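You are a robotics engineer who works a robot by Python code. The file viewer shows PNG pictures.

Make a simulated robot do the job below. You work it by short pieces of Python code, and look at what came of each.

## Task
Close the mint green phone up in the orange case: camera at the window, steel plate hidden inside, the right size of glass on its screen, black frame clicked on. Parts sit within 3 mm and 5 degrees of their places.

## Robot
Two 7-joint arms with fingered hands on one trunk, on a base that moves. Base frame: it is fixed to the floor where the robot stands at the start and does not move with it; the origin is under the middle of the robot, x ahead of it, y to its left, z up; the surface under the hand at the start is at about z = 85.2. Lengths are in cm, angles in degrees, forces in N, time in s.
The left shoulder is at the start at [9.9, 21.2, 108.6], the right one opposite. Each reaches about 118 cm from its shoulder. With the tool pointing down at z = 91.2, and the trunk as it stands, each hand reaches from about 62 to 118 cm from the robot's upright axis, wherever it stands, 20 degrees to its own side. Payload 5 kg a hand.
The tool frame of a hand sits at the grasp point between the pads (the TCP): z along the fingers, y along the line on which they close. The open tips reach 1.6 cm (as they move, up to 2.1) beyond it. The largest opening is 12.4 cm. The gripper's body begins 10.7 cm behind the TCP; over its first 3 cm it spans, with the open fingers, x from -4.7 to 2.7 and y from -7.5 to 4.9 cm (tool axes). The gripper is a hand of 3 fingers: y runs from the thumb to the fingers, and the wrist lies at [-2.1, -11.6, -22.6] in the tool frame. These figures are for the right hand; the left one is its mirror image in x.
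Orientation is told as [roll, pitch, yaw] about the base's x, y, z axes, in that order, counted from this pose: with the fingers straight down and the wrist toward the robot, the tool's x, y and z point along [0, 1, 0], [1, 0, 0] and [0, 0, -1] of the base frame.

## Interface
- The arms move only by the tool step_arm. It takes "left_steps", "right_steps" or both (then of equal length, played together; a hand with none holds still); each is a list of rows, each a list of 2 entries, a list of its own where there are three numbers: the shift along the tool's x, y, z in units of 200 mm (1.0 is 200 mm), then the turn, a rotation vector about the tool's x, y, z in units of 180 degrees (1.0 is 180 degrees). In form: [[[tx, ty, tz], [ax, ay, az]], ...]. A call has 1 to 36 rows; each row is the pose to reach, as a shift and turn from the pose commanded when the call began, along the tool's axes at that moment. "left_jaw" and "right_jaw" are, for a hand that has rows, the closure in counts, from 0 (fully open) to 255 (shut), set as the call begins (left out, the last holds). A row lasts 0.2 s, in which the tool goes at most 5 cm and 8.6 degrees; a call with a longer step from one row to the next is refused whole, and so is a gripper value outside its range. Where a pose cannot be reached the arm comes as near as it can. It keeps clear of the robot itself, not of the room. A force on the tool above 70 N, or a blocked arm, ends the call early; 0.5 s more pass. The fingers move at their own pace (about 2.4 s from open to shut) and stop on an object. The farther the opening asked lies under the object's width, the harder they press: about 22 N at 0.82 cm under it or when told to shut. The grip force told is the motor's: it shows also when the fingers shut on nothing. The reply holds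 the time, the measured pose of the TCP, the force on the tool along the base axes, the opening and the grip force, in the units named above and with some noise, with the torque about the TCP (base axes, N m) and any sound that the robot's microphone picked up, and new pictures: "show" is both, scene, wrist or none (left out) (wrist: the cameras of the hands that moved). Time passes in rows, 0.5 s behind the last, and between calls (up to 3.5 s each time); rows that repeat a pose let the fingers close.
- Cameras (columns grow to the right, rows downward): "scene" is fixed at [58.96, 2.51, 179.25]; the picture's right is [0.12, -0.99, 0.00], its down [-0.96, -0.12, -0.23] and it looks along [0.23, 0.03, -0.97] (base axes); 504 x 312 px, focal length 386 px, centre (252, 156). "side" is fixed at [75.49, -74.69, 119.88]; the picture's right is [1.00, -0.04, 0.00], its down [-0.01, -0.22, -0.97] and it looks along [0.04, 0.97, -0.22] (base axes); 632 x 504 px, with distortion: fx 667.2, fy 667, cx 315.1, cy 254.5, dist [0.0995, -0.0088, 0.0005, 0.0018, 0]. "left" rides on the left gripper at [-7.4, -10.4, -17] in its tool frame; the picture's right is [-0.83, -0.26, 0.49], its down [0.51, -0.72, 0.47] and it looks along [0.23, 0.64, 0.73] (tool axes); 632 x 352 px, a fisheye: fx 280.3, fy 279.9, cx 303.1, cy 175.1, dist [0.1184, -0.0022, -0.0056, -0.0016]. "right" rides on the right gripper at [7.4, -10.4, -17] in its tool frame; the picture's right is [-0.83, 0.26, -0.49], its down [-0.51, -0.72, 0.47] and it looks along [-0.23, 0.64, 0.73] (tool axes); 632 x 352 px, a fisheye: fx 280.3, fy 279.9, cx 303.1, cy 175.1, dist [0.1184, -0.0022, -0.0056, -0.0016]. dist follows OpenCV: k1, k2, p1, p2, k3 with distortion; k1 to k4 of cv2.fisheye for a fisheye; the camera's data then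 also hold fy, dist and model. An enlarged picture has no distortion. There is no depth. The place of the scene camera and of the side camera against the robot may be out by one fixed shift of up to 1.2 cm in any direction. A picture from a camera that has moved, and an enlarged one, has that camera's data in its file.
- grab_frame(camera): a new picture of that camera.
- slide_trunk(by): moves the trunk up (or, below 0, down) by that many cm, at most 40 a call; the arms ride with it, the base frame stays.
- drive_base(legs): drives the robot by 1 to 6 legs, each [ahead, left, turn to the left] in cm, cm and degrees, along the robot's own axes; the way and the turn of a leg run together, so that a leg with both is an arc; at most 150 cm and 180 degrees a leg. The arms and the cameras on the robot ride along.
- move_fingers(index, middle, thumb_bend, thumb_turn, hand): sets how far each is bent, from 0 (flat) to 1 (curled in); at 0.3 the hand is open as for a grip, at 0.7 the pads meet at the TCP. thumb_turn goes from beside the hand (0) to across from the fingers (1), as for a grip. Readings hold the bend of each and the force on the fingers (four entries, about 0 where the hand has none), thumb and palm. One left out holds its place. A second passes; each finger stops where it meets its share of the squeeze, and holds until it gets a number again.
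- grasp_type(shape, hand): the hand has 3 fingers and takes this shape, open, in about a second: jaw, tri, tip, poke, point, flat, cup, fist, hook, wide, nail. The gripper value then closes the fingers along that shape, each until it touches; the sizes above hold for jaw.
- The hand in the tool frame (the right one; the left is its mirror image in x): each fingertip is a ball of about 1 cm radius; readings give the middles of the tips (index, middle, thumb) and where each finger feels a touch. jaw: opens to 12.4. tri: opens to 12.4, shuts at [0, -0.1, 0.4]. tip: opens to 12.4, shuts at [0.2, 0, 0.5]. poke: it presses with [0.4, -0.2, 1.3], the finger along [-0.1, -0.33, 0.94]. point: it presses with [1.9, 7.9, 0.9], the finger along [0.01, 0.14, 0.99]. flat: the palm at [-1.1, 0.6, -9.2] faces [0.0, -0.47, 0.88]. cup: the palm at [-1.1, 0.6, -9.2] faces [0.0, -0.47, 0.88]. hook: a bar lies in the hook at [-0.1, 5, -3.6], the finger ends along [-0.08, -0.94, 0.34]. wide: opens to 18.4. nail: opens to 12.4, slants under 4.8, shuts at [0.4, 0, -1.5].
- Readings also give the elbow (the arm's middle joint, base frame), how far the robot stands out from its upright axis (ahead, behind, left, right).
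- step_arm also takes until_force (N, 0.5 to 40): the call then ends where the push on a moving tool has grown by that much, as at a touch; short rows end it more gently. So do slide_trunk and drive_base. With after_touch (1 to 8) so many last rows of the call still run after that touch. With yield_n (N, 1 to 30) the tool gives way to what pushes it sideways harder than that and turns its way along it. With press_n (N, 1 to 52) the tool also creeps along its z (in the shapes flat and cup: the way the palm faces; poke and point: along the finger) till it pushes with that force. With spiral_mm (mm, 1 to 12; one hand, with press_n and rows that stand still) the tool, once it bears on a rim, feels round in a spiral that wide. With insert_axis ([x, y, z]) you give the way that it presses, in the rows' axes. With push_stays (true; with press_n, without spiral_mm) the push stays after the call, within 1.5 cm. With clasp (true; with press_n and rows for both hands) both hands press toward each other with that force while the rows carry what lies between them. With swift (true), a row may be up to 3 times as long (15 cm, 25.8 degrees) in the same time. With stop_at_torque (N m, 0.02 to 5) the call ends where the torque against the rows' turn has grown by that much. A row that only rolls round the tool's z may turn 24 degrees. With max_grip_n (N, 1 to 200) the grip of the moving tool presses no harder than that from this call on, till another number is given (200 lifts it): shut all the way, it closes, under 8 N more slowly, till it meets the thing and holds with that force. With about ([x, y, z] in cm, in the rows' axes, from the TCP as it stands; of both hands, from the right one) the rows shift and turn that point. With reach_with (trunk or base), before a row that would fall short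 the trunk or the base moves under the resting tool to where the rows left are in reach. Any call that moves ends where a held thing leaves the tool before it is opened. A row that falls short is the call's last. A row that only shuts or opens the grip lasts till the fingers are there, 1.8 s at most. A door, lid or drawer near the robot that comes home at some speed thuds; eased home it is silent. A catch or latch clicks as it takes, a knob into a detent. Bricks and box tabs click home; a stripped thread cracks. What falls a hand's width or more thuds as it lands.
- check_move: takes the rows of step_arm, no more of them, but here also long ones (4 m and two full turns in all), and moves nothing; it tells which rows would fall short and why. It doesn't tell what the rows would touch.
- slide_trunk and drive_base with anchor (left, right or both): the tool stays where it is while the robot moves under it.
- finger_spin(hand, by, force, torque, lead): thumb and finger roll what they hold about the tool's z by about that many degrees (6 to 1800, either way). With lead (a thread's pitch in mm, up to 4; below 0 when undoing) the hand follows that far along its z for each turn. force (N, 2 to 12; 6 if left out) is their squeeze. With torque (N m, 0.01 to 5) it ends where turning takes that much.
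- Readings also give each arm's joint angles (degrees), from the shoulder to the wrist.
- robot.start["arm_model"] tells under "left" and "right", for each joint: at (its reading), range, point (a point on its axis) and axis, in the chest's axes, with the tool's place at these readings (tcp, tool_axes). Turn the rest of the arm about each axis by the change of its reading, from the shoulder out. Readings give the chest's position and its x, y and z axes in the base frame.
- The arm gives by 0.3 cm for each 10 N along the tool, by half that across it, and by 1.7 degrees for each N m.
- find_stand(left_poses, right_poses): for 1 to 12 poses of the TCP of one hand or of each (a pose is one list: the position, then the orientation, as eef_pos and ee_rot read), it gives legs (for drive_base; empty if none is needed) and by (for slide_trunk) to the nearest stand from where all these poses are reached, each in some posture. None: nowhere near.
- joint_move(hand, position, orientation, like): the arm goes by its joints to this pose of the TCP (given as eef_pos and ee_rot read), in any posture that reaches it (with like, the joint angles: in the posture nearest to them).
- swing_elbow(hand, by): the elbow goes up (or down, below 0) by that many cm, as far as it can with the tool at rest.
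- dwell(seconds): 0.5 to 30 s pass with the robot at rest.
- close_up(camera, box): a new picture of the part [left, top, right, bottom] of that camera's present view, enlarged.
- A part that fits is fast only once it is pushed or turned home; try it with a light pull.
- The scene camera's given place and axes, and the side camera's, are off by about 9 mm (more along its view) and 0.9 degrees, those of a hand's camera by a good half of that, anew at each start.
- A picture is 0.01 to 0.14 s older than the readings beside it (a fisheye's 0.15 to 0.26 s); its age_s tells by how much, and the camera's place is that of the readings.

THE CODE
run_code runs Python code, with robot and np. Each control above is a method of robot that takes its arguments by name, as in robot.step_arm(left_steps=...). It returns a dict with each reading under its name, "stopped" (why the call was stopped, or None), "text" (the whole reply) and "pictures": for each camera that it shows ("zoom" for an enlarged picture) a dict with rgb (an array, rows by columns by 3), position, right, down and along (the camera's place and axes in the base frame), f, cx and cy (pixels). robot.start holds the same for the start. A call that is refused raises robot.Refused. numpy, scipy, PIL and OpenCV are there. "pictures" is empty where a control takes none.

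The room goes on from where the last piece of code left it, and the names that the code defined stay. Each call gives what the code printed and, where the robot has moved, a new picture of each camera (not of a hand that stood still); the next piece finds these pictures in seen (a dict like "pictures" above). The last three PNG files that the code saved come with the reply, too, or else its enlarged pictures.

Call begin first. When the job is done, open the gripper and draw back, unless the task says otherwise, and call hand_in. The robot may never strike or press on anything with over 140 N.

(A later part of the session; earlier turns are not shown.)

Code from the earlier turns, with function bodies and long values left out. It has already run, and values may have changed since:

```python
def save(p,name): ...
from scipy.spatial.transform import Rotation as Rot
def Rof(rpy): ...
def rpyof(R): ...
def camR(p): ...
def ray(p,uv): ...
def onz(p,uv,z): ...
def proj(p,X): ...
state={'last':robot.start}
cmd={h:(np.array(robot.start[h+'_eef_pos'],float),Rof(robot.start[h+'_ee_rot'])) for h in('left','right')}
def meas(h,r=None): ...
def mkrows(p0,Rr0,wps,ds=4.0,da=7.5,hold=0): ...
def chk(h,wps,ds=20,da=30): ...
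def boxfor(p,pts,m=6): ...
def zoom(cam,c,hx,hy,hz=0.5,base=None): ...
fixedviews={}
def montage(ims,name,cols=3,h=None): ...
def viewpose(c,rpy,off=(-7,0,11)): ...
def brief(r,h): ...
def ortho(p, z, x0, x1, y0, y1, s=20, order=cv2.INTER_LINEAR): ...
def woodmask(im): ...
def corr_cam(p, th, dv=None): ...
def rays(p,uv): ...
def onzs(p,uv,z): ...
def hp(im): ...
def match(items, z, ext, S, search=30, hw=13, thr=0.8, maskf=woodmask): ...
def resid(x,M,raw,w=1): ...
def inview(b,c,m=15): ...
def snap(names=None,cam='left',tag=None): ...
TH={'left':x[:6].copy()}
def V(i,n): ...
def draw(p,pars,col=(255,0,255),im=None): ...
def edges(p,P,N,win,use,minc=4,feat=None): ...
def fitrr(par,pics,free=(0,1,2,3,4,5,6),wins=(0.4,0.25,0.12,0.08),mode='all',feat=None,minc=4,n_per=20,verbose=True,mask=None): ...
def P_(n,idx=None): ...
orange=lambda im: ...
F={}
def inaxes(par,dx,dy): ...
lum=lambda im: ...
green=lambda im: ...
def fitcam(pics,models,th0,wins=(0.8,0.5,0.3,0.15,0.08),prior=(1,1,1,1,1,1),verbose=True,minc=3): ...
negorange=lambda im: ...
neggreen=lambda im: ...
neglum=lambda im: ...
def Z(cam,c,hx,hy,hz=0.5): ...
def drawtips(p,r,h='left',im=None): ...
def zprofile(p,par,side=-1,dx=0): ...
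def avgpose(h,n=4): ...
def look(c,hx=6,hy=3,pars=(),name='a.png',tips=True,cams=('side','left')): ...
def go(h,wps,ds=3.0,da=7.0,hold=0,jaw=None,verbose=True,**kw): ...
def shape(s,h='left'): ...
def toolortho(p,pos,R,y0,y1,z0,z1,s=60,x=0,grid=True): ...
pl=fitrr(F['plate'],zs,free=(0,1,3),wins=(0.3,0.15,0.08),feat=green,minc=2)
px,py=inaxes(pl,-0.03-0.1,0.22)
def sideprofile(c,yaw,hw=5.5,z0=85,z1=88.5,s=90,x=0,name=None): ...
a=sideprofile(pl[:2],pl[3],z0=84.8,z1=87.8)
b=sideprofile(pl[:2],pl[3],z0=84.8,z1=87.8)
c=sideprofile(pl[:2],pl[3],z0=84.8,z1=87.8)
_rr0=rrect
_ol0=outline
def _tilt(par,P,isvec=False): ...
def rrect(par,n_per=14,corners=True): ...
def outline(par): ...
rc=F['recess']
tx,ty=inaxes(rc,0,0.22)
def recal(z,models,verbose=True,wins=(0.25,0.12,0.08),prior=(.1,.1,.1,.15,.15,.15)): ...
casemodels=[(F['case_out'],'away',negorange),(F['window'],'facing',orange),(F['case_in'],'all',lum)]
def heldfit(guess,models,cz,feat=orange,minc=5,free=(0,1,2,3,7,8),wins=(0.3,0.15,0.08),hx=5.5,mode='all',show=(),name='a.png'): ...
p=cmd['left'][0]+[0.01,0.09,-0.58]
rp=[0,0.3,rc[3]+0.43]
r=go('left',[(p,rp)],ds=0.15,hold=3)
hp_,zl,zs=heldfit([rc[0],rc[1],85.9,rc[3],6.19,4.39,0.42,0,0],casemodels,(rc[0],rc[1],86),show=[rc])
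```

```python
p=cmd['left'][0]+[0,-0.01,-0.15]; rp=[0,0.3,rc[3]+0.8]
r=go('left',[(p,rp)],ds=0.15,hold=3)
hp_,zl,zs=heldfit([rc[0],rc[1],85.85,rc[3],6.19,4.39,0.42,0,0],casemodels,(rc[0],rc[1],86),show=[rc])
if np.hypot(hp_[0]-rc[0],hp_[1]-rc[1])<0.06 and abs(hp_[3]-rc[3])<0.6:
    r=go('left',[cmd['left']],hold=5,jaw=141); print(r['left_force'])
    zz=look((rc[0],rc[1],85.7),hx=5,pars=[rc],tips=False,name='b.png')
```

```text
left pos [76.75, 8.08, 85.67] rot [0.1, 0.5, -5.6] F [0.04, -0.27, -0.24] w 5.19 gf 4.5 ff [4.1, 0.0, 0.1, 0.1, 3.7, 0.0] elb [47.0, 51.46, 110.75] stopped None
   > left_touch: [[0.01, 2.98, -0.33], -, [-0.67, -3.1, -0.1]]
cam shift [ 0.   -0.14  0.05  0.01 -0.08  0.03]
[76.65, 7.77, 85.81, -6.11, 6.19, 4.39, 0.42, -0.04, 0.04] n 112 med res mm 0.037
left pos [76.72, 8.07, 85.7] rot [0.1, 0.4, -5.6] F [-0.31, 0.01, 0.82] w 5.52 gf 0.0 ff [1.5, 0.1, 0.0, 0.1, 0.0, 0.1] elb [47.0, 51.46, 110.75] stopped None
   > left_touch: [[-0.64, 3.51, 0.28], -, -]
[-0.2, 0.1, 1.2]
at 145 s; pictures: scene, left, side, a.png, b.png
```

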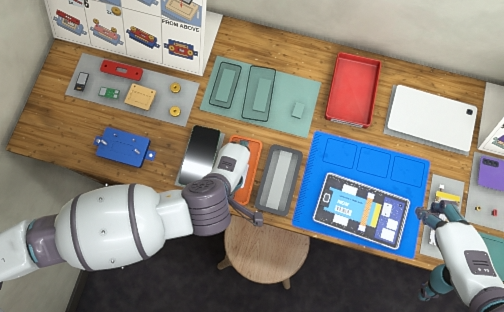

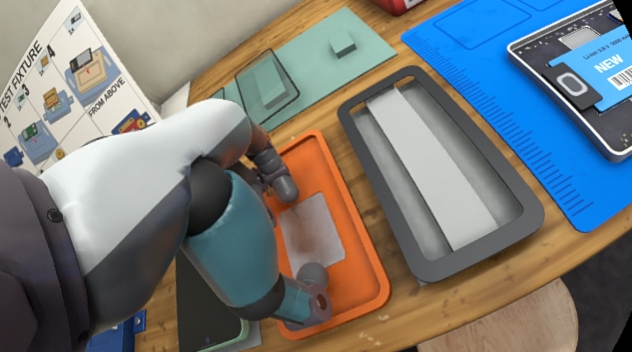

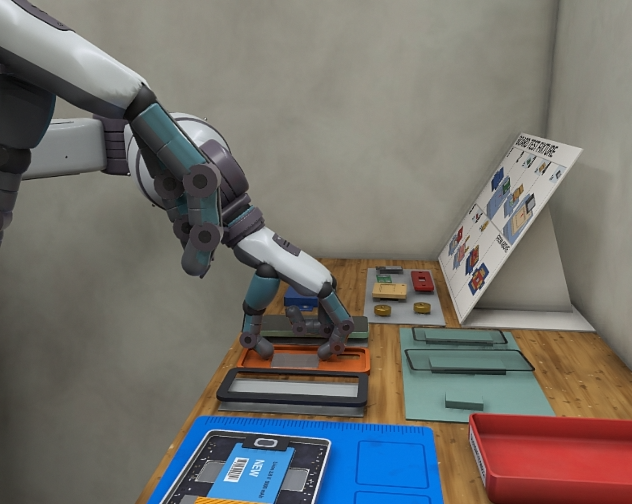

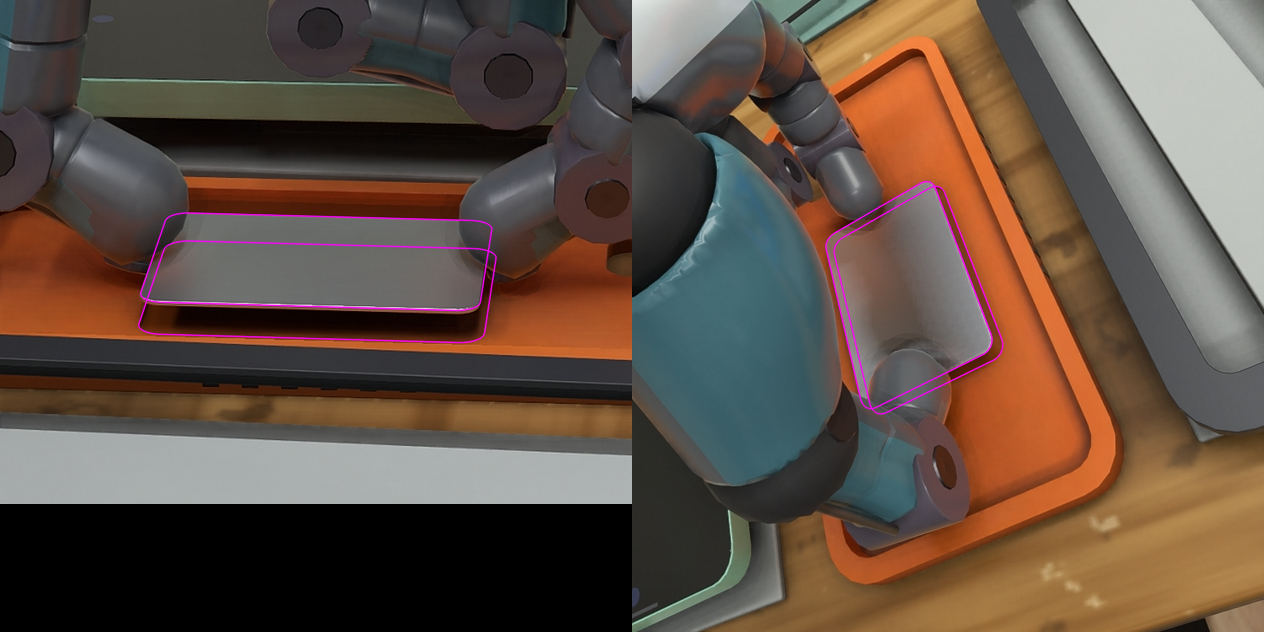

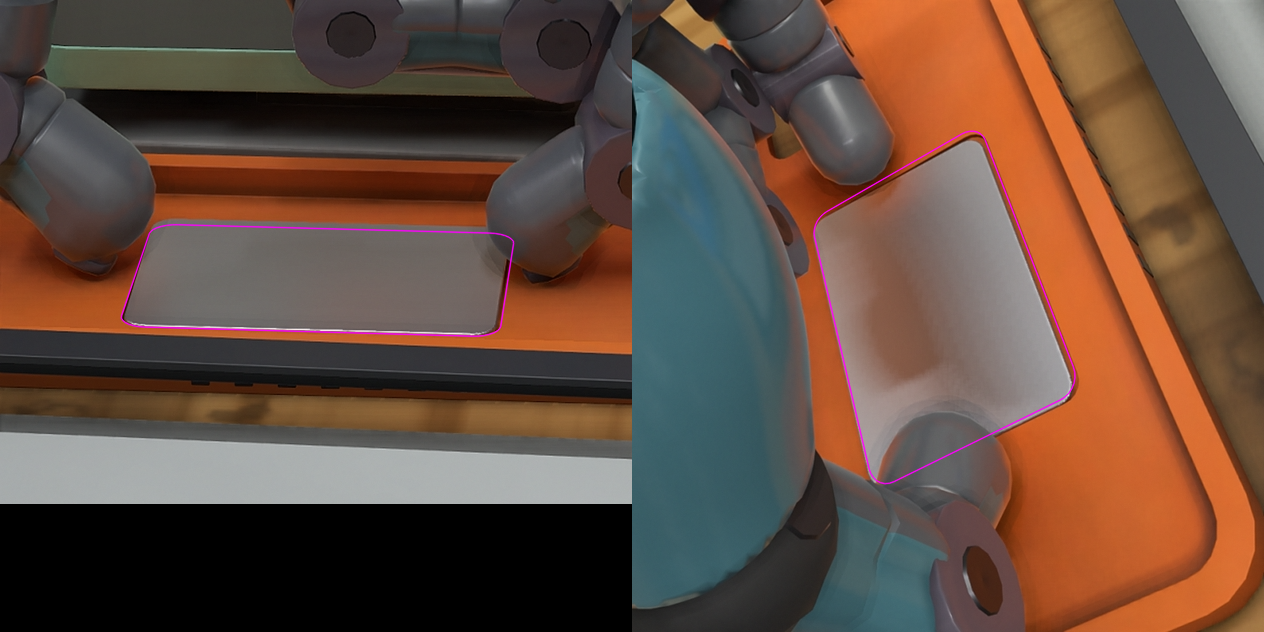

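```python
p=cmd['left'][0]
r=go('left',[(p+[0,0,2.5],rp)],ds=0.5)
r=go('left',[([77,15,93],[0,0,0])],ds=2,hold=3)
def fixedpair(c,hx,hy): return [Z('scene',c,hx,hy),Z('side',c,hx,min(hy,4))]
zl=Z('left',(77.8,7.6,85.8),8.5,4.5); zl2=Z('left',rc[:3],3.6,2.7); zs=Z('side',rc[:3],4,2.5,0.3)
co=fitrr(F['case_out'],[Z('side',(77.8,7.6,85.8),9,4.5)],free=(0,1,3),wins=(0.2,0.1,0.06),feat=negorange,mode='away')
th=fitcam([zl['raw']],casemodels,TH['left'],wins=(0.25,0.12,0.08),prior=(.1,.1,.1,.15,.15,.15))
zl2=corr_cam(zl2['raw'],th)
hp_=fitrr([*rc[:2],85.27,rc[3],6.19,4.39,0.42,0,0],[zl2,zs],free=(0,1,2,3,7,8),wins=(0.2,0.1,0.06),feat=orange,minc=5)
montage([zs,zl2,draw(zs,[rc]),draw(zl2,[rc])],'a.png',cols=2)
```

```text
left pos [76.67, 8.22, 88.16] rot [0.1, 0.5, -5.6] F [-0.4, 0.2, -0.1] w 5.56 gf 0.0 ff [0.0, 0.0, 0.0, 0.0, 0.1, 0.0] elb [47.1, 51.57, 112.23] stopped None
left pos [77.07, 15.0, 93.08] rot [-0.2, -0.2, -0.1] F [-0.48, 0.1, 0.49] w 5.56 gf 0.1 ff [0.0, 0.1, 0.0, 0.0, 0.1, 0.0] elb [42.92, 55.52, 113.42] stopped None
[77.86, 7.59, 85.8, -6.02, 16.78, 8.39, 1.35] n 50 med res mm 0.021
[-0.3  -0.06 -0.69  0.72 -0.3  -0.23] n 181 med mm 0.012660037875740895
[76.65, 7.84, 85.25, -6.2, 6.19, 4.39, 0.42, 1.96, -0.07] n 142 med res mm 0.041
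at 148 s; pictures: scene, left, side, a.png
```

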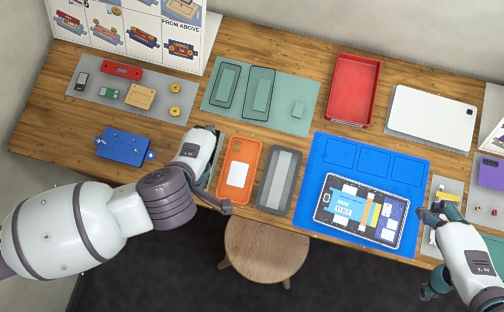

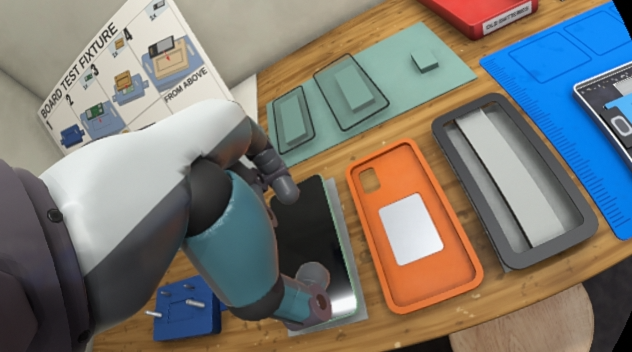

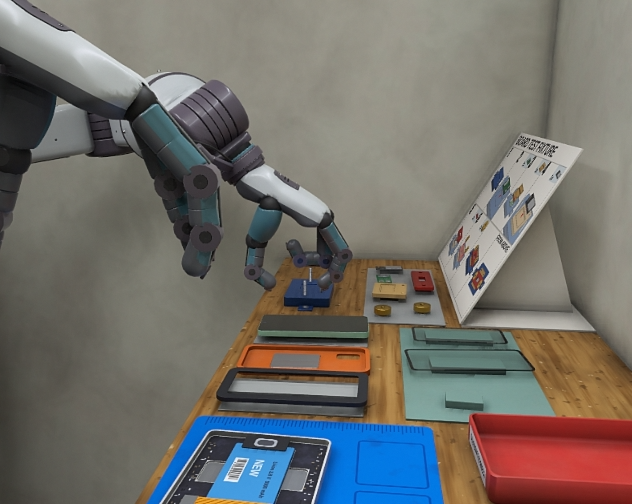

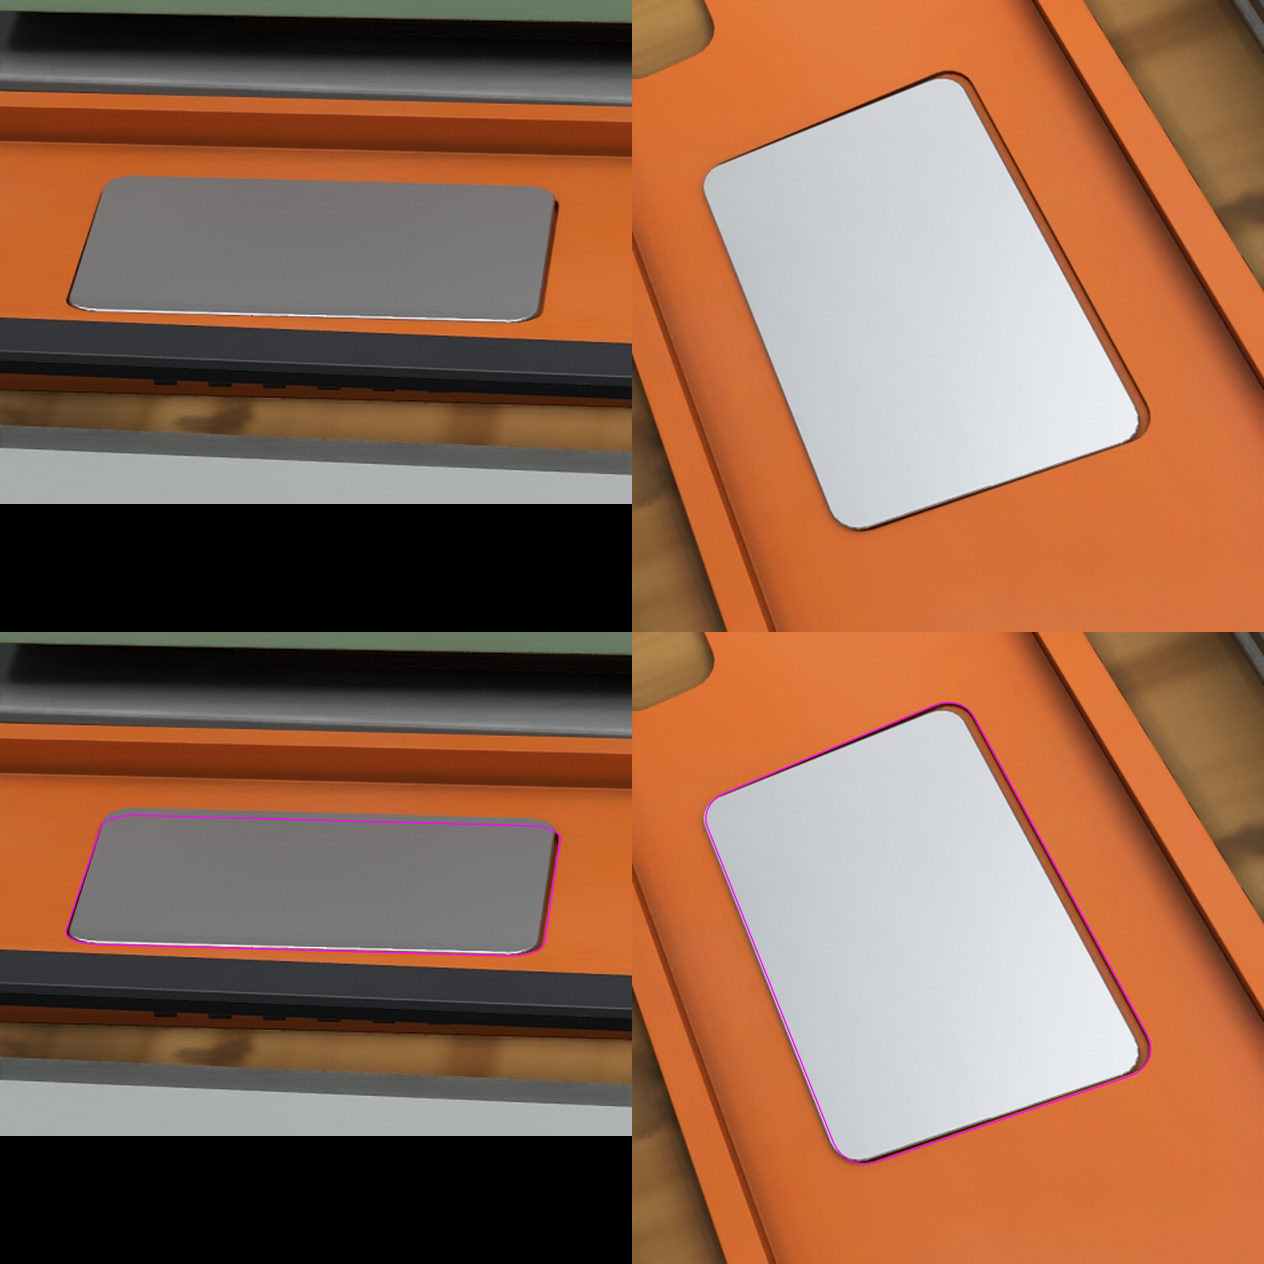

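```python
r=go('left',[([69,9.7,95],[0,0,0])],ds=2,hold=1)
r=shape('point'); r=robot.dwell(seconds=1); state['last']=r; print(r['left_fingertips'],r['left_bend'],r['left_shape'])
z=Z('side',(71,9,97),10,0.5,5); save(drawtips(z,r),'a.png')
```

```text
left pos [69.12, 9.68, 94.98] rot [-0.2, -0.3, -0.1] F [0.8, -0.4, 0.0] w 5.56 gf 0.0 ff [0.0, 0.0, 0.0, 0.1, 0.0, 0.0] elb [43.87, 54.22, 115.74] stopped None
[[-1.9, 7.71, 0.02], [1.42, -0.85, -6.92], [-2.39, 3.68, -3.23]] [0.28, 1.0, 1.0, 0.86] point
at 152 s; pictures: scene, left, side, a.png
```

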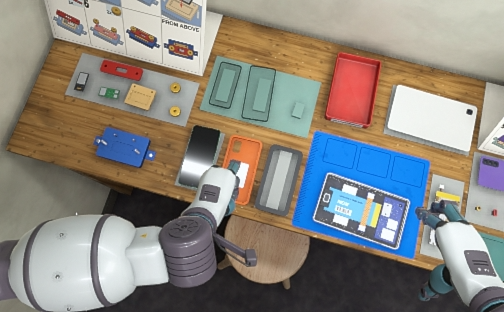

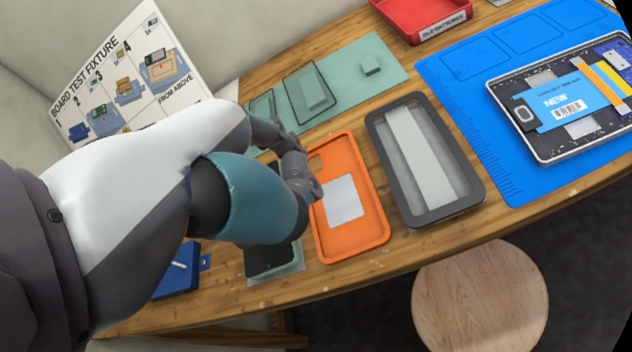

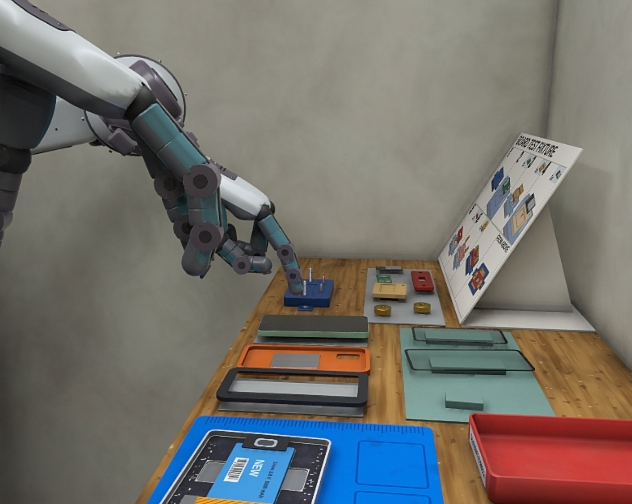

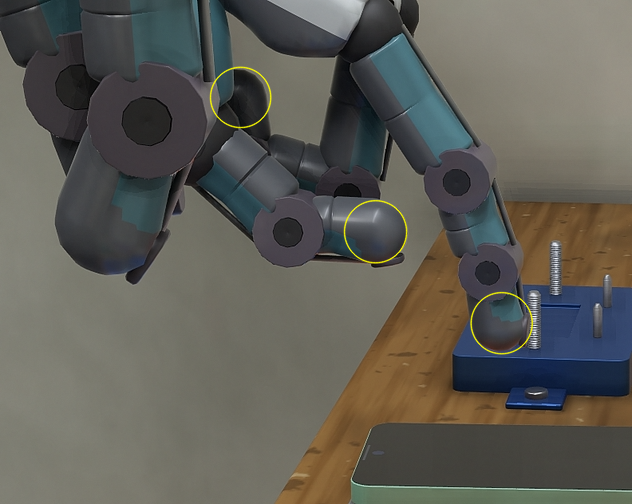

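```python
T=np.array([76.66-7.71,8.0+1.9,0])
r=go('left',[(T+[0,0,87.0],[0,0,0])],ds=1.5,hold=2)
r=go('left',[(T+[0,0,85.9],[0,0,0])],ds=0.05,until_force=1.8)
print(cmd['left'][0])
r=go('left',[cmd['left']],hold=2)
d=np.array([np.sin(np.radians(rc[3])),-np.cos(np.radians(rc[3])),0])
r=go('left',[(cmd['left'][0]+0.25*d,[0,0,0])],ds=0.04,hold=2)
zl2=Z('left',rc[:3],3.6,2.7); zs=Z('side',rc[:3],4,2.5,0.3)
montage([zs,zl2,draw(zs,[rc,F['case_in']]),draw(zl2,[rc])],'a.png',cols=2)
```

```text
left pos [68.88, 9.89, 87.07] rot [-0.2, -0.2, -0.1] F [-0.17, -0.07, -0.43] w 11.91 gf 0.1 ff [0.1, 0.1, 0.0, 0.1, 0.0, 0.0] elb [44.18, 54.34, 111.82] stopped None
left pos [68.95, 9.93, 86.26] rot [0.0, -0.3, 0.0] F [-0.3, 0.8, 1.8] w 0.03 gf 0.1 ff [1.8, 0.0, 0.0, 0.1, 0.0, 0.0] elb [44.18, 54.68, 111.28] stopped stopped in row 22 (left hand): the force on the tool changed by as much as was asked; the commanded pose now lies on the row's line, as far along as the tool got
   > left_touch: [[-1.87, 7.78, 0.81], -, -]
[68.95  9.9  86.26]
left pos [68.96, 9.92, 86.24] rot [0.0, -0.3, 0.0] F [0.11, 0.11, 1.43] w 0.03 gf 0.2 ff [1.6, 0.1, 0.1, 0.0, 0.1, 0.2] elb [44.18, 54.68, 111.28] stopped None
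   > left_touch: [[-1.88, 7.8, 0.81], -, -]
left pos [68.98, 9.83, 86.13] rot [0.0, -0.3, 0.0] F [0.69, 0.39, 1.31] w 11.92 gf 0.2 ff [1.6, 0.1, 0.0, 0.0, 0.0, 0.0] elb [44.49, 54.23, 111.15] stopped None
   > left_touch: [[-1.89, 7.65, 0.86], -, -]
at 161 s; pictures: scene, left, side, a.png
```

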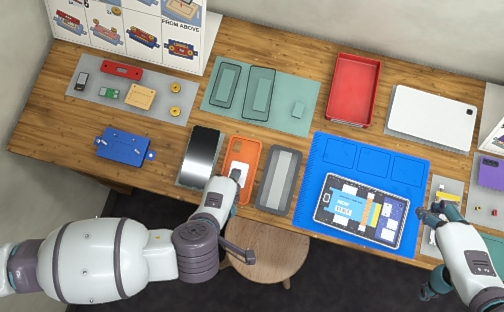

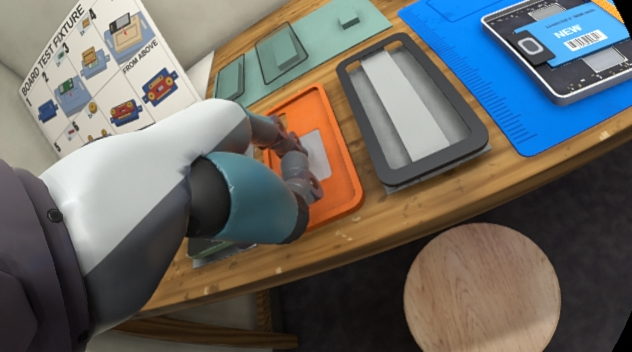

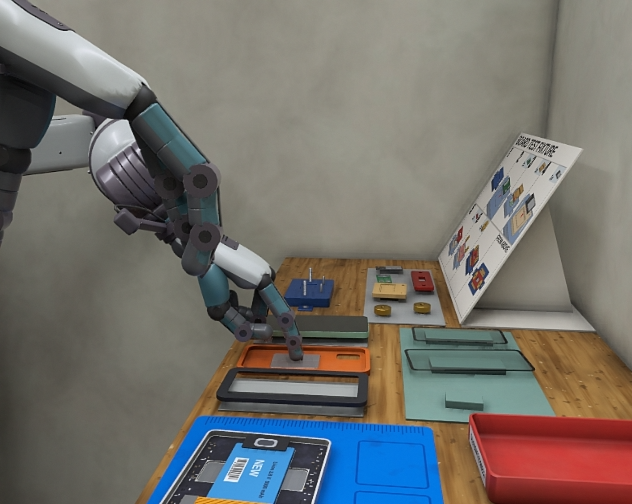

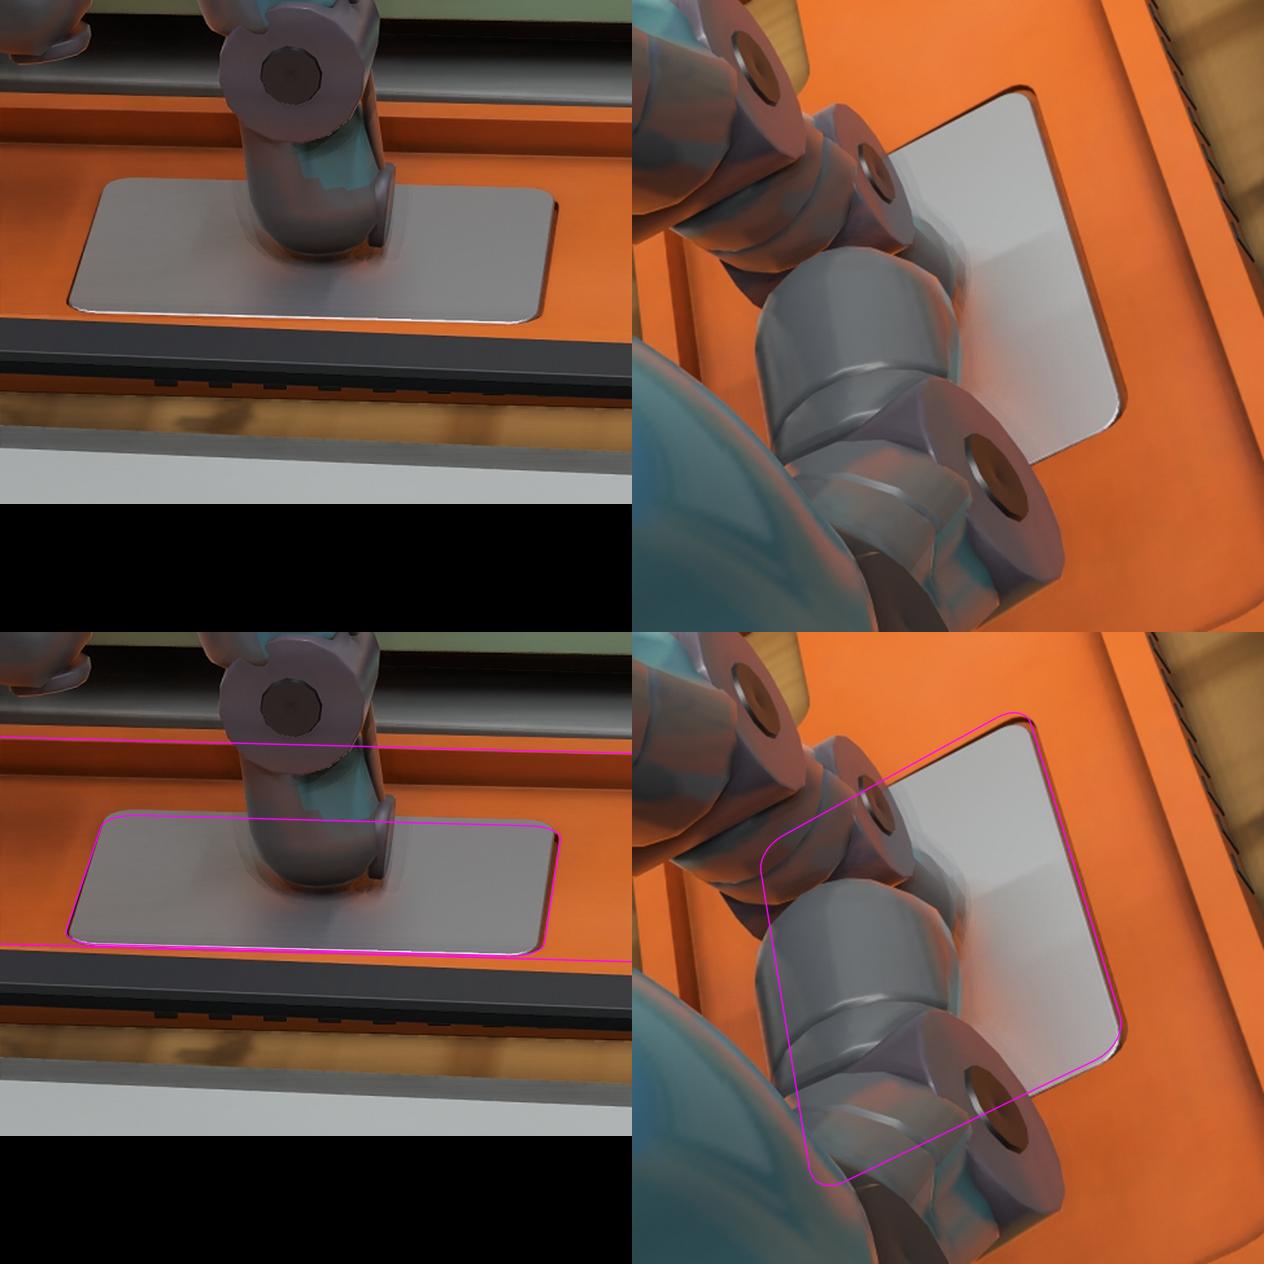

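```python
r=go('left',[(cmd['left'][0]+0.3*d,[0,0,0])],ds=0.04,hold=3)
zl2=Z('left',rc[:3],3.6,2.7); zs=Z('side',rc[:3],4,2.5,0.3)
montage([zs,zl2,draw(zs,[rc,F['case_in']]),draw(zl2,[rc])],'a.png',cols=2)
```

```text
left pos [68.85, 9.37, 86.1] rot [0.0, -0.2, 0.0] F [0.13, 0.36, 0.76] w 11.92 gf 0.0 ff [0.9, 0.2, 0.0, 0.0, 0.0, 0.0] elb [44.62, 53.96, 111.15] stopped None
   > left_touch: [[-1.87, 7.76, 0.85], -, -]
at 164 s; pictures: scene, left, side, a.png
```

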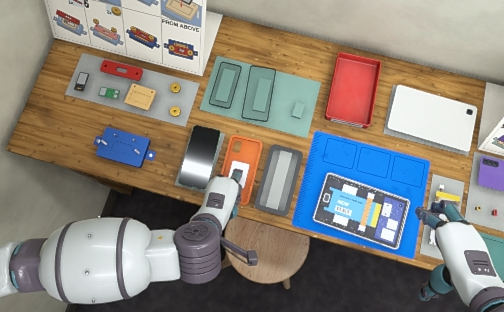

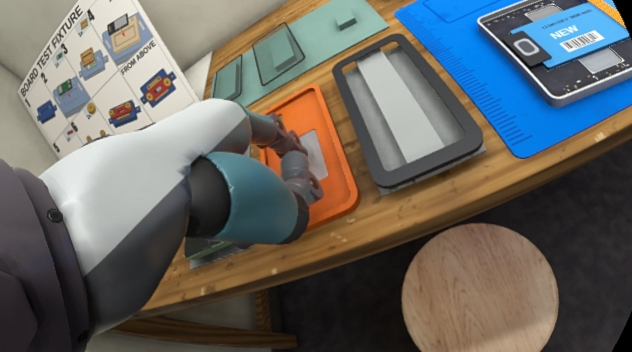

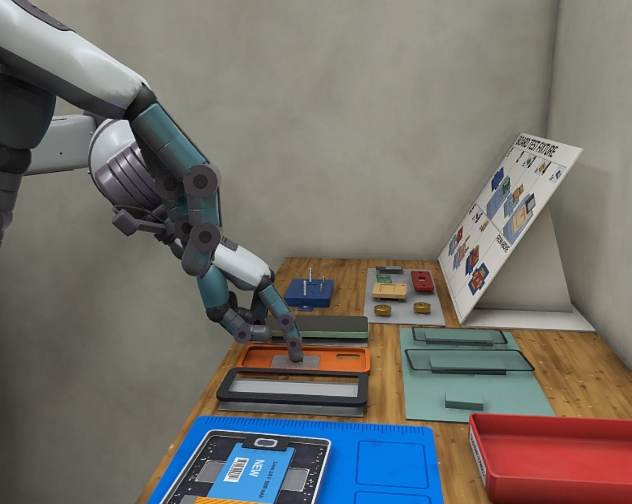

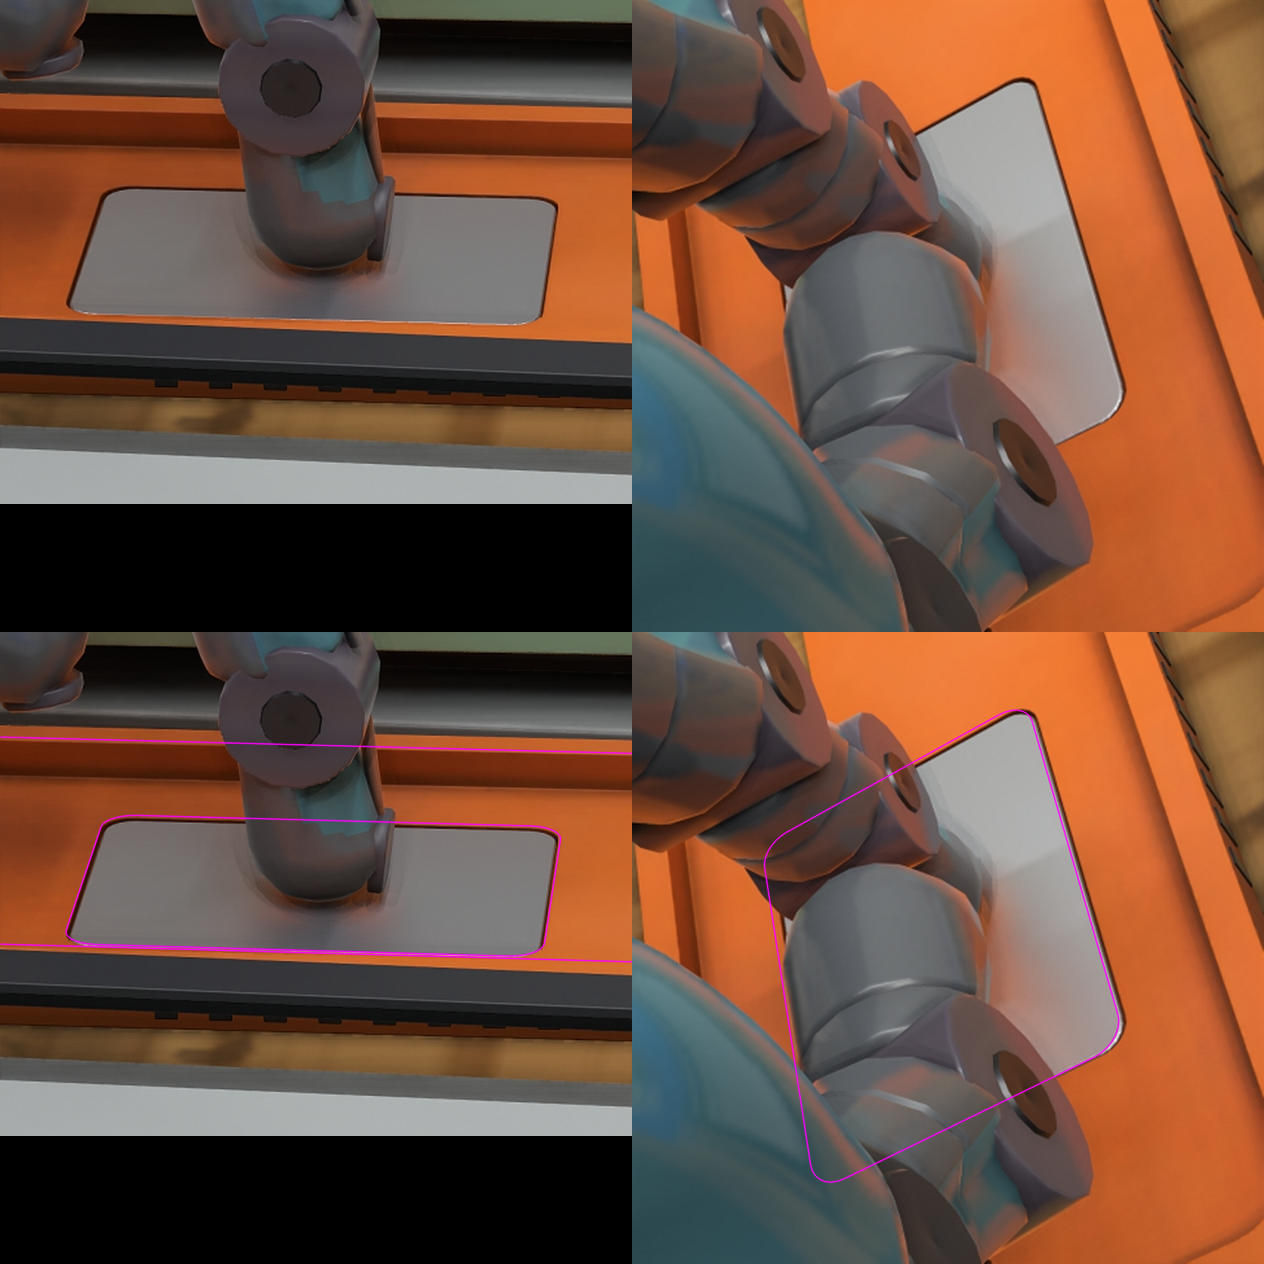

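```python
r=go('left',[(cmd['left'][0]+[0,0,1.5],[0,0,0])],ds=0.4)
r=go('left',[([70,20,98],[0,0,0])],ds=3,hold=2)
r=shape('jaw')
r=go('left',[([72,27,96],[0,0,0])],ds=3,hold=4,jaw=88)
cz=(77.8,7.6,85.8)
fx=[Z('scene',cz,9.5,6),Z('side',cz,9.5,4)]
fx0=[corr_cam(fixedviews[c,'case'],TH[c]) for c in('scene','side')]
c0=fitrr(F['case_out'],fx0,free=(0,1,3),wins=(0.2,0.1,0.06),feat=negorange,mode='away')
c1=fitrr(F['case_out'],fx,free=(0,1,3),wins=(0.2,0.1,0.06),feat=negorange,mode='away')
print('case moved',c1-c0)
# phone size from brightness edges
ph=fitrr(F['phone'],P_('phone'),wins=(0.1,0.06),feat=None,mode='away',minc=6)
ph2=fitrr(F['phone']-[0,0,0.74,0,0,0,0],P_('phone')+[corr_cam(fixedviews['side','phone'],TH['side'])],free=(2,4,5),wins=(0.15,0.08),feat=None,mode='facing',minc=6)
sc=fitrr(F['screen'],P_('phone'),wins=(0.1,0.06),feat=lum,mode='all',minc=6)
zl=Z('left',(79.5,17.6,86.8),8.2,4)
montage([fx[0],fx[1],draw(zl,[ph])],'a.png')
```

```text
left pos [68.83, 9.49, 87.57] rot [-0.2, -0.2, -0.1] F [-0.1, -0.4, -0.4] w 0.0 gf 0.0 ff [0.0, 0.0, 0.1, 0.0, 0.0, 0.0] elb [44.81, 54.21, 111.51] stopped None
left pos [69.91, 20.07, 97.73] rot [-0.2, -0.2, -0.2] F [-0.77, 0.13, 0.4] w 0.0 gf 0.0 ff [0.0, 0.1, 0.0, 0.0, 0.1, 0.0] elb [36.71, 60.61, 114.86] stopped None
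left pos [71.96, 27.12, 95.79] rot [-0.2, -0.2, -0.1] F [0.32, 0.3, -0.32] w 8.05 gf 0.0 ff [0.1, 0.1, 0.0, 0.0, 0.1, 0.1] elb [32.46, 63.08, 113.04] stopped None
[77.86, 7.61, 85.8, -6.08, 16.78, 8.39, 1.35] n 89 med res mm 0.017
[77.86, 7.55, 85.8, -5.91, 16.78, 8.39, 1.35] n 89 med res mm 0.021
case moved [-0.01 -0.06  0.    0.17  0.    0.    0.  ]
[79.47, 17.58, 86.96, -5.3, 15.47, 7.08, 0.77] n 521 med res mm 0.034
[79.47, 17.58, 86.16, -5.3, 15.56, 7.17, 0.87] n 258 med res mm 0.032
[79.47, 17.58, 86.96, -5.3, 15.48, 7.08, 0.77] n 748 med res mm 0.036
at 169 s; pictures: scene, left, side, a.png
```

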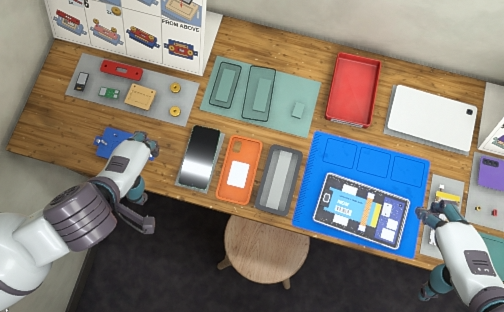

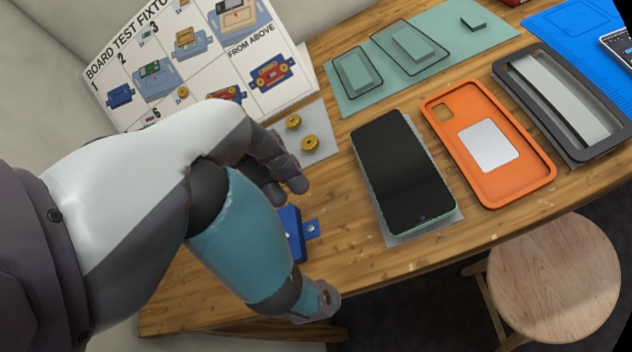

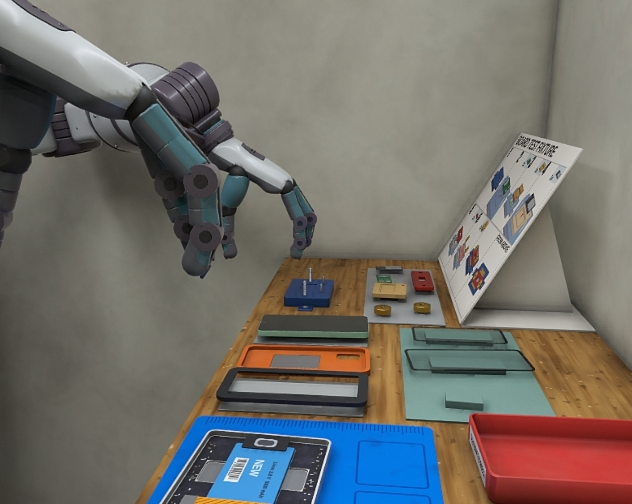

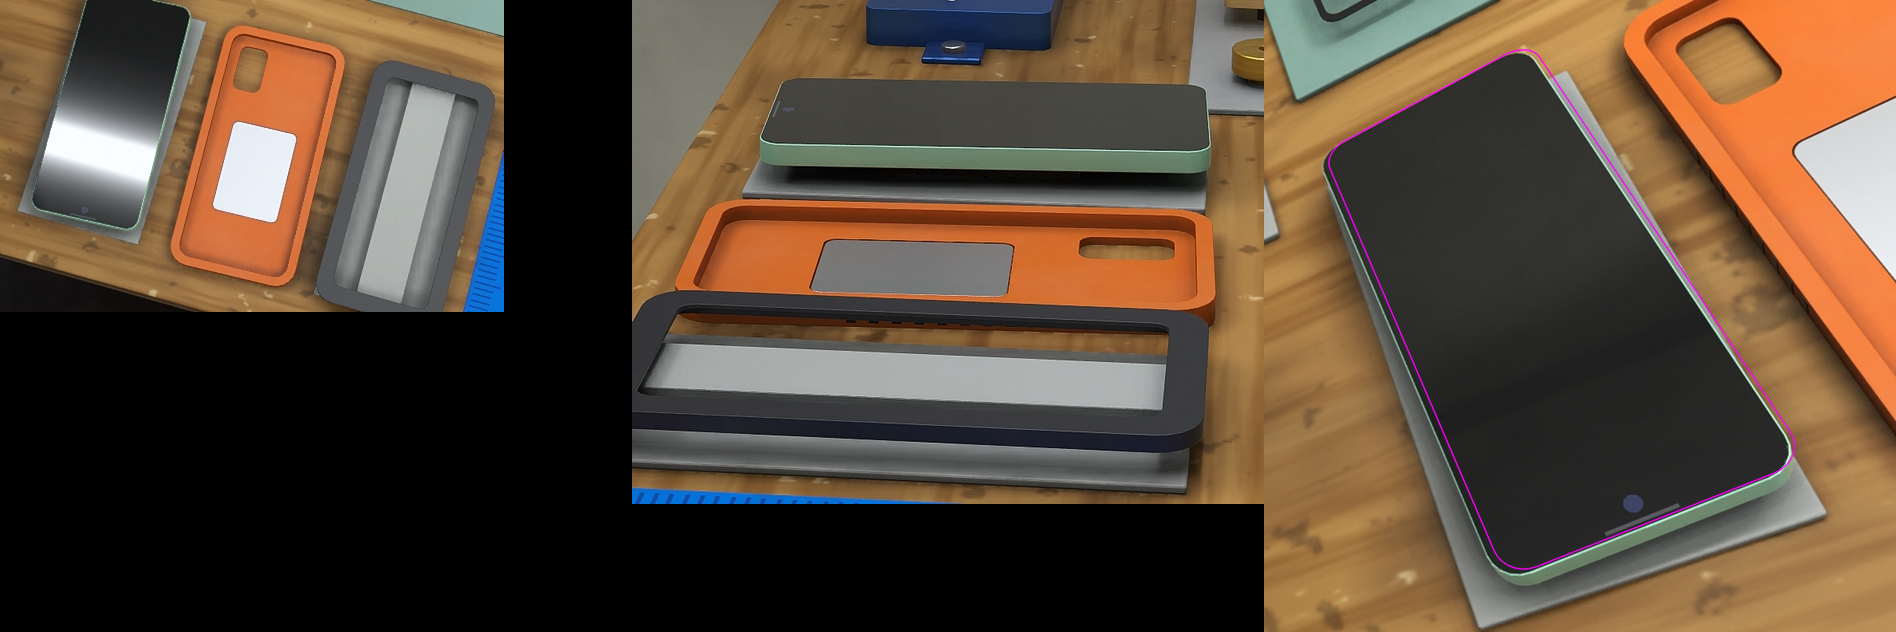

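```python
def movecase(dx,dy,dyaw):
    c=F['case_out'].copy(); a=np.radians(dyaw); Rm=np.array([[np.cos(a),-np.sin(a)],[np.sin(a),np.cos(a)]])
    for k in('case_out','case_in','recess','window'):
        F[k][:2]=c[:2]+Rm@(F[k][:2]-c[:2])+[dx,dy]; F[k][3]+=dyaw
movecase(*(c1-c0)[[0,1,3]]); print(F['case_out'],F['case_in'])
ph=np.array([79.47,17.58,86.96,-5.3,15.56,7.17,0.83])
hx_,hy_=inaxes(ph,0,0.085+0.05); rp=[0,-0.8,84.7]
r=go('left',[([hx_,hy_,97],rp)],hold=1,jaw=94,max_grip_n=18)
r=go('left',[([hx_,hy_,89.2],rp)],ds=1.5,hold=3)
zz=look((hx_,hy_,87.5),hx=8,hy=5,pars=[ph])
```

```text
[77.86  7.56 85.8  -5.97 16.78  8.39  1.35] [77.86  7.56 85.79 -5.98 15.66  7.27  0.84]
left pos [79.44, 17.71, 96.85] rot [0.2, -1.0, 84.6] F [0.0, 0.2, 0.2] w 7.72 gf 0.1 ff [0.0, 0.1, 0.0, 0.0, 0.0, 0.1] elb [50.13, 41.23, 125.62] stopped None
left pos [79.52, 17.67, 89.12] rot [0.2, -1.0, 84.6] F [-0.09, -0.15, -0.45] w 7.72 gf 0.1 ff [0.1, 0.0, 0.0, 0.0, 0.0, 0.0] elb [51.36, 41.2, 122.06] stopped None
at 174 s; pictures: scene, left, side, a.png
```

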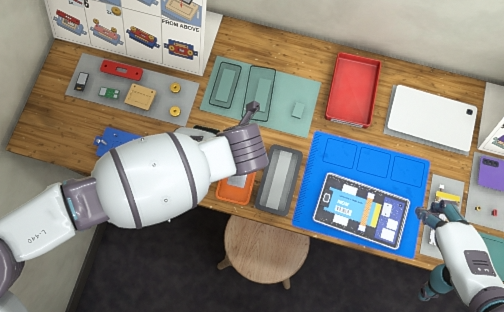

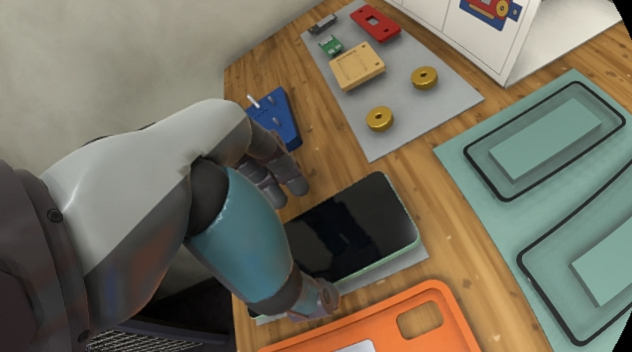

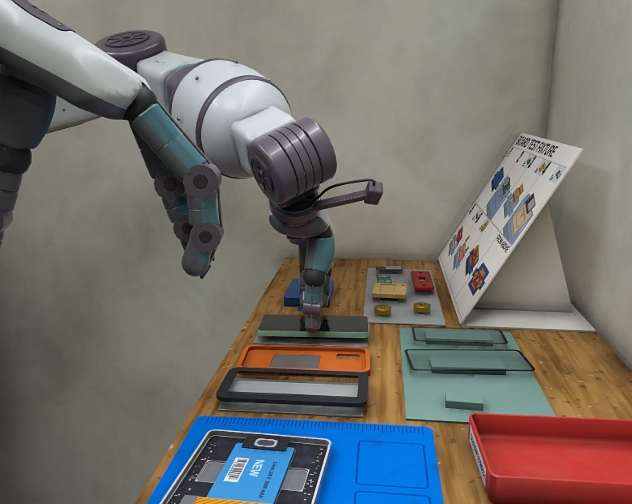

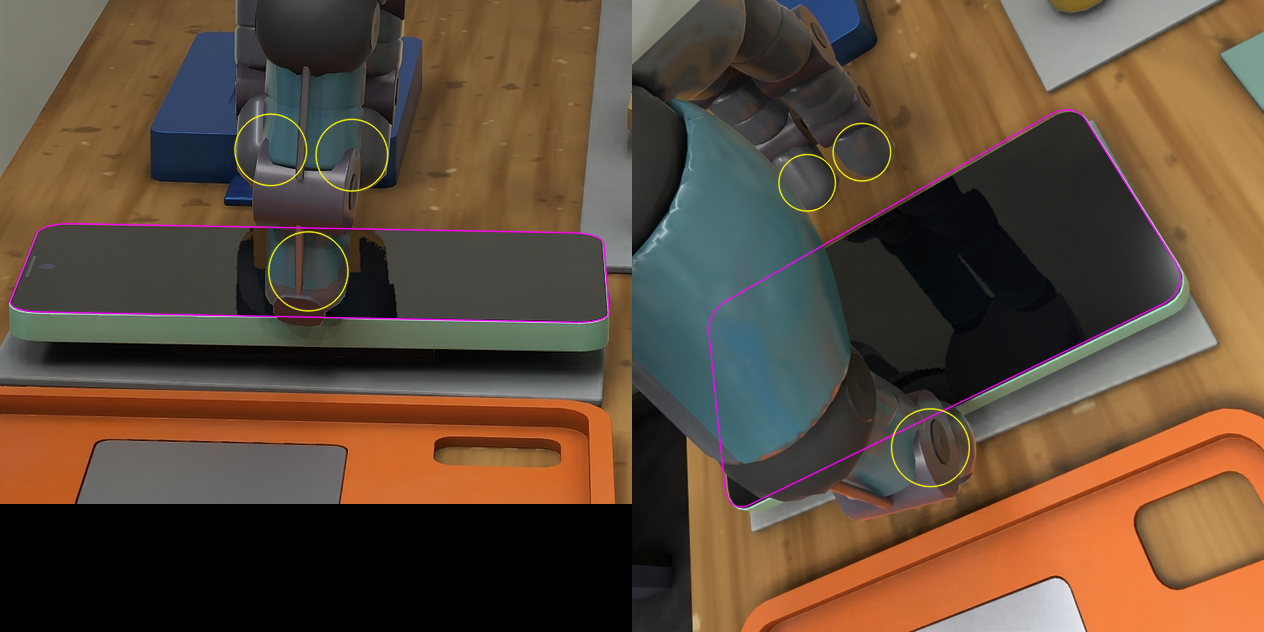

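```python
r=go('left',[([hx_,hy_,87.12],rp)],ds=0.15,until_force=2.5)
r=go('left',[cmd['left']],hold=8,jaw=135,max_grip_n=15); print(r['left_fingertips'],r['left_force'])
zz=look((hx_,hy_,87),hx=8,hy=5,pars=[ph],tips=False,name='a.png')
r=go('left',[([hx_,hy_,87.7],rp)],ds=0.2,hold=3)
for i in range(3):
    r=robot.dwell(seconds=3); state['last']=r; brief(r,'left')
zz=look((hx_,hy_,87.3),hx=8,hy=5,pars=[ph+[0,0,0.55,0,0,0,0]],tips=False,name='b.png')
```

```text
left pos [79.44, 17.83, 87.03] rot [0.2, -1.0, 84.6] F [0.7, 0.2, 0.8] w 7.72 gf 0.2 ff [0.1, 0.0, 0.0, 0.1, 0.1, 0.0] elb [51.8, 41.35, 120.78] stopped None
left pos [79.45, 17.85, 87.01] rot [0.2, -0.9, 84.6] F [0.05, 0.05, -0.02] w 6.57 gf 15.2 ff [9.1, 5.4, 0.1, 0.0, 14.3, 0.1] elb [51.8, 41.35, 120.78] stopped None
   > left_touch: [[-0.83, 3.54, 0.55], [1.5, 3.46, 0.41], [-0.03, -3.58, 0.41]]
[[-0.75, 4.14, 0.53], [1.51, 4.35, 0.48], [0.02, -4.41, 0.27]] [-0.6, 0.9, 0.2]
left pos [79.54, 17.77, 87.41] rot [0.2, -1.0, 84.6] F [0.33, -0.31, -1.55] w 6.57 gf 15.0 ff [8.9, 5.4, 0.0, 0.0, 14.4, 0.0] elb [51.78, 41.36, 121.18] stopped None
   > left_touch: [[-0.84, 3.62, 0.5], [1.48, 3.56, 0.37], [-0.04, -3.68, 0.42]]
left pos [79.54, 17.77, 87.4] rot [0.2, -1.0, 84.6] F [-0.12, -0.07, -1.71] w 6.57 gf 15.2 ff [9.1, 5.5, 0.0, 0.0, 14.5, 0.0] elb [51.78, 41.36, 121.18] stopped None
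   > left_touch: [[-0.75, 3.48, 0.45], [1.46, 3.55, 0.34], [-0.05, -3.7, 0.4]]
left pos [79.54, 17.77, 87.4] rot [0.2, -1.0, 84.6] F [-0.01, 0.13, -1.84] w 6.57 gf 15.0 ff [9.0, 5.5, 0.0, 0.0, 14.4, 0.1] elb [51.78, 41.36, 121.18] stopped None
   > left_touch: [[-0.78, 3.47, 0.52], [1.57, 3.52, 0.44], [-0.01, -3.68, 0.41]]
left pos [79.54, 17.77, 87.4] rot [0.2, -1.0, 84.6] F [-0.01, -0.08, -1.82] w 6.57 gf 15.4 ff [9.4, 5.2, 0.0, 0.0, 14.5, 0.0] elb [51.78, 41.36, 121.18] stopped None
   > left_touch: [[-0.84, 3.57, 0.49], [1.66, 3.52, 0.4], [-0.1, -3.69, 0.41]]
at 190 s; pictures: scene, left, side, a.png, b.png
```

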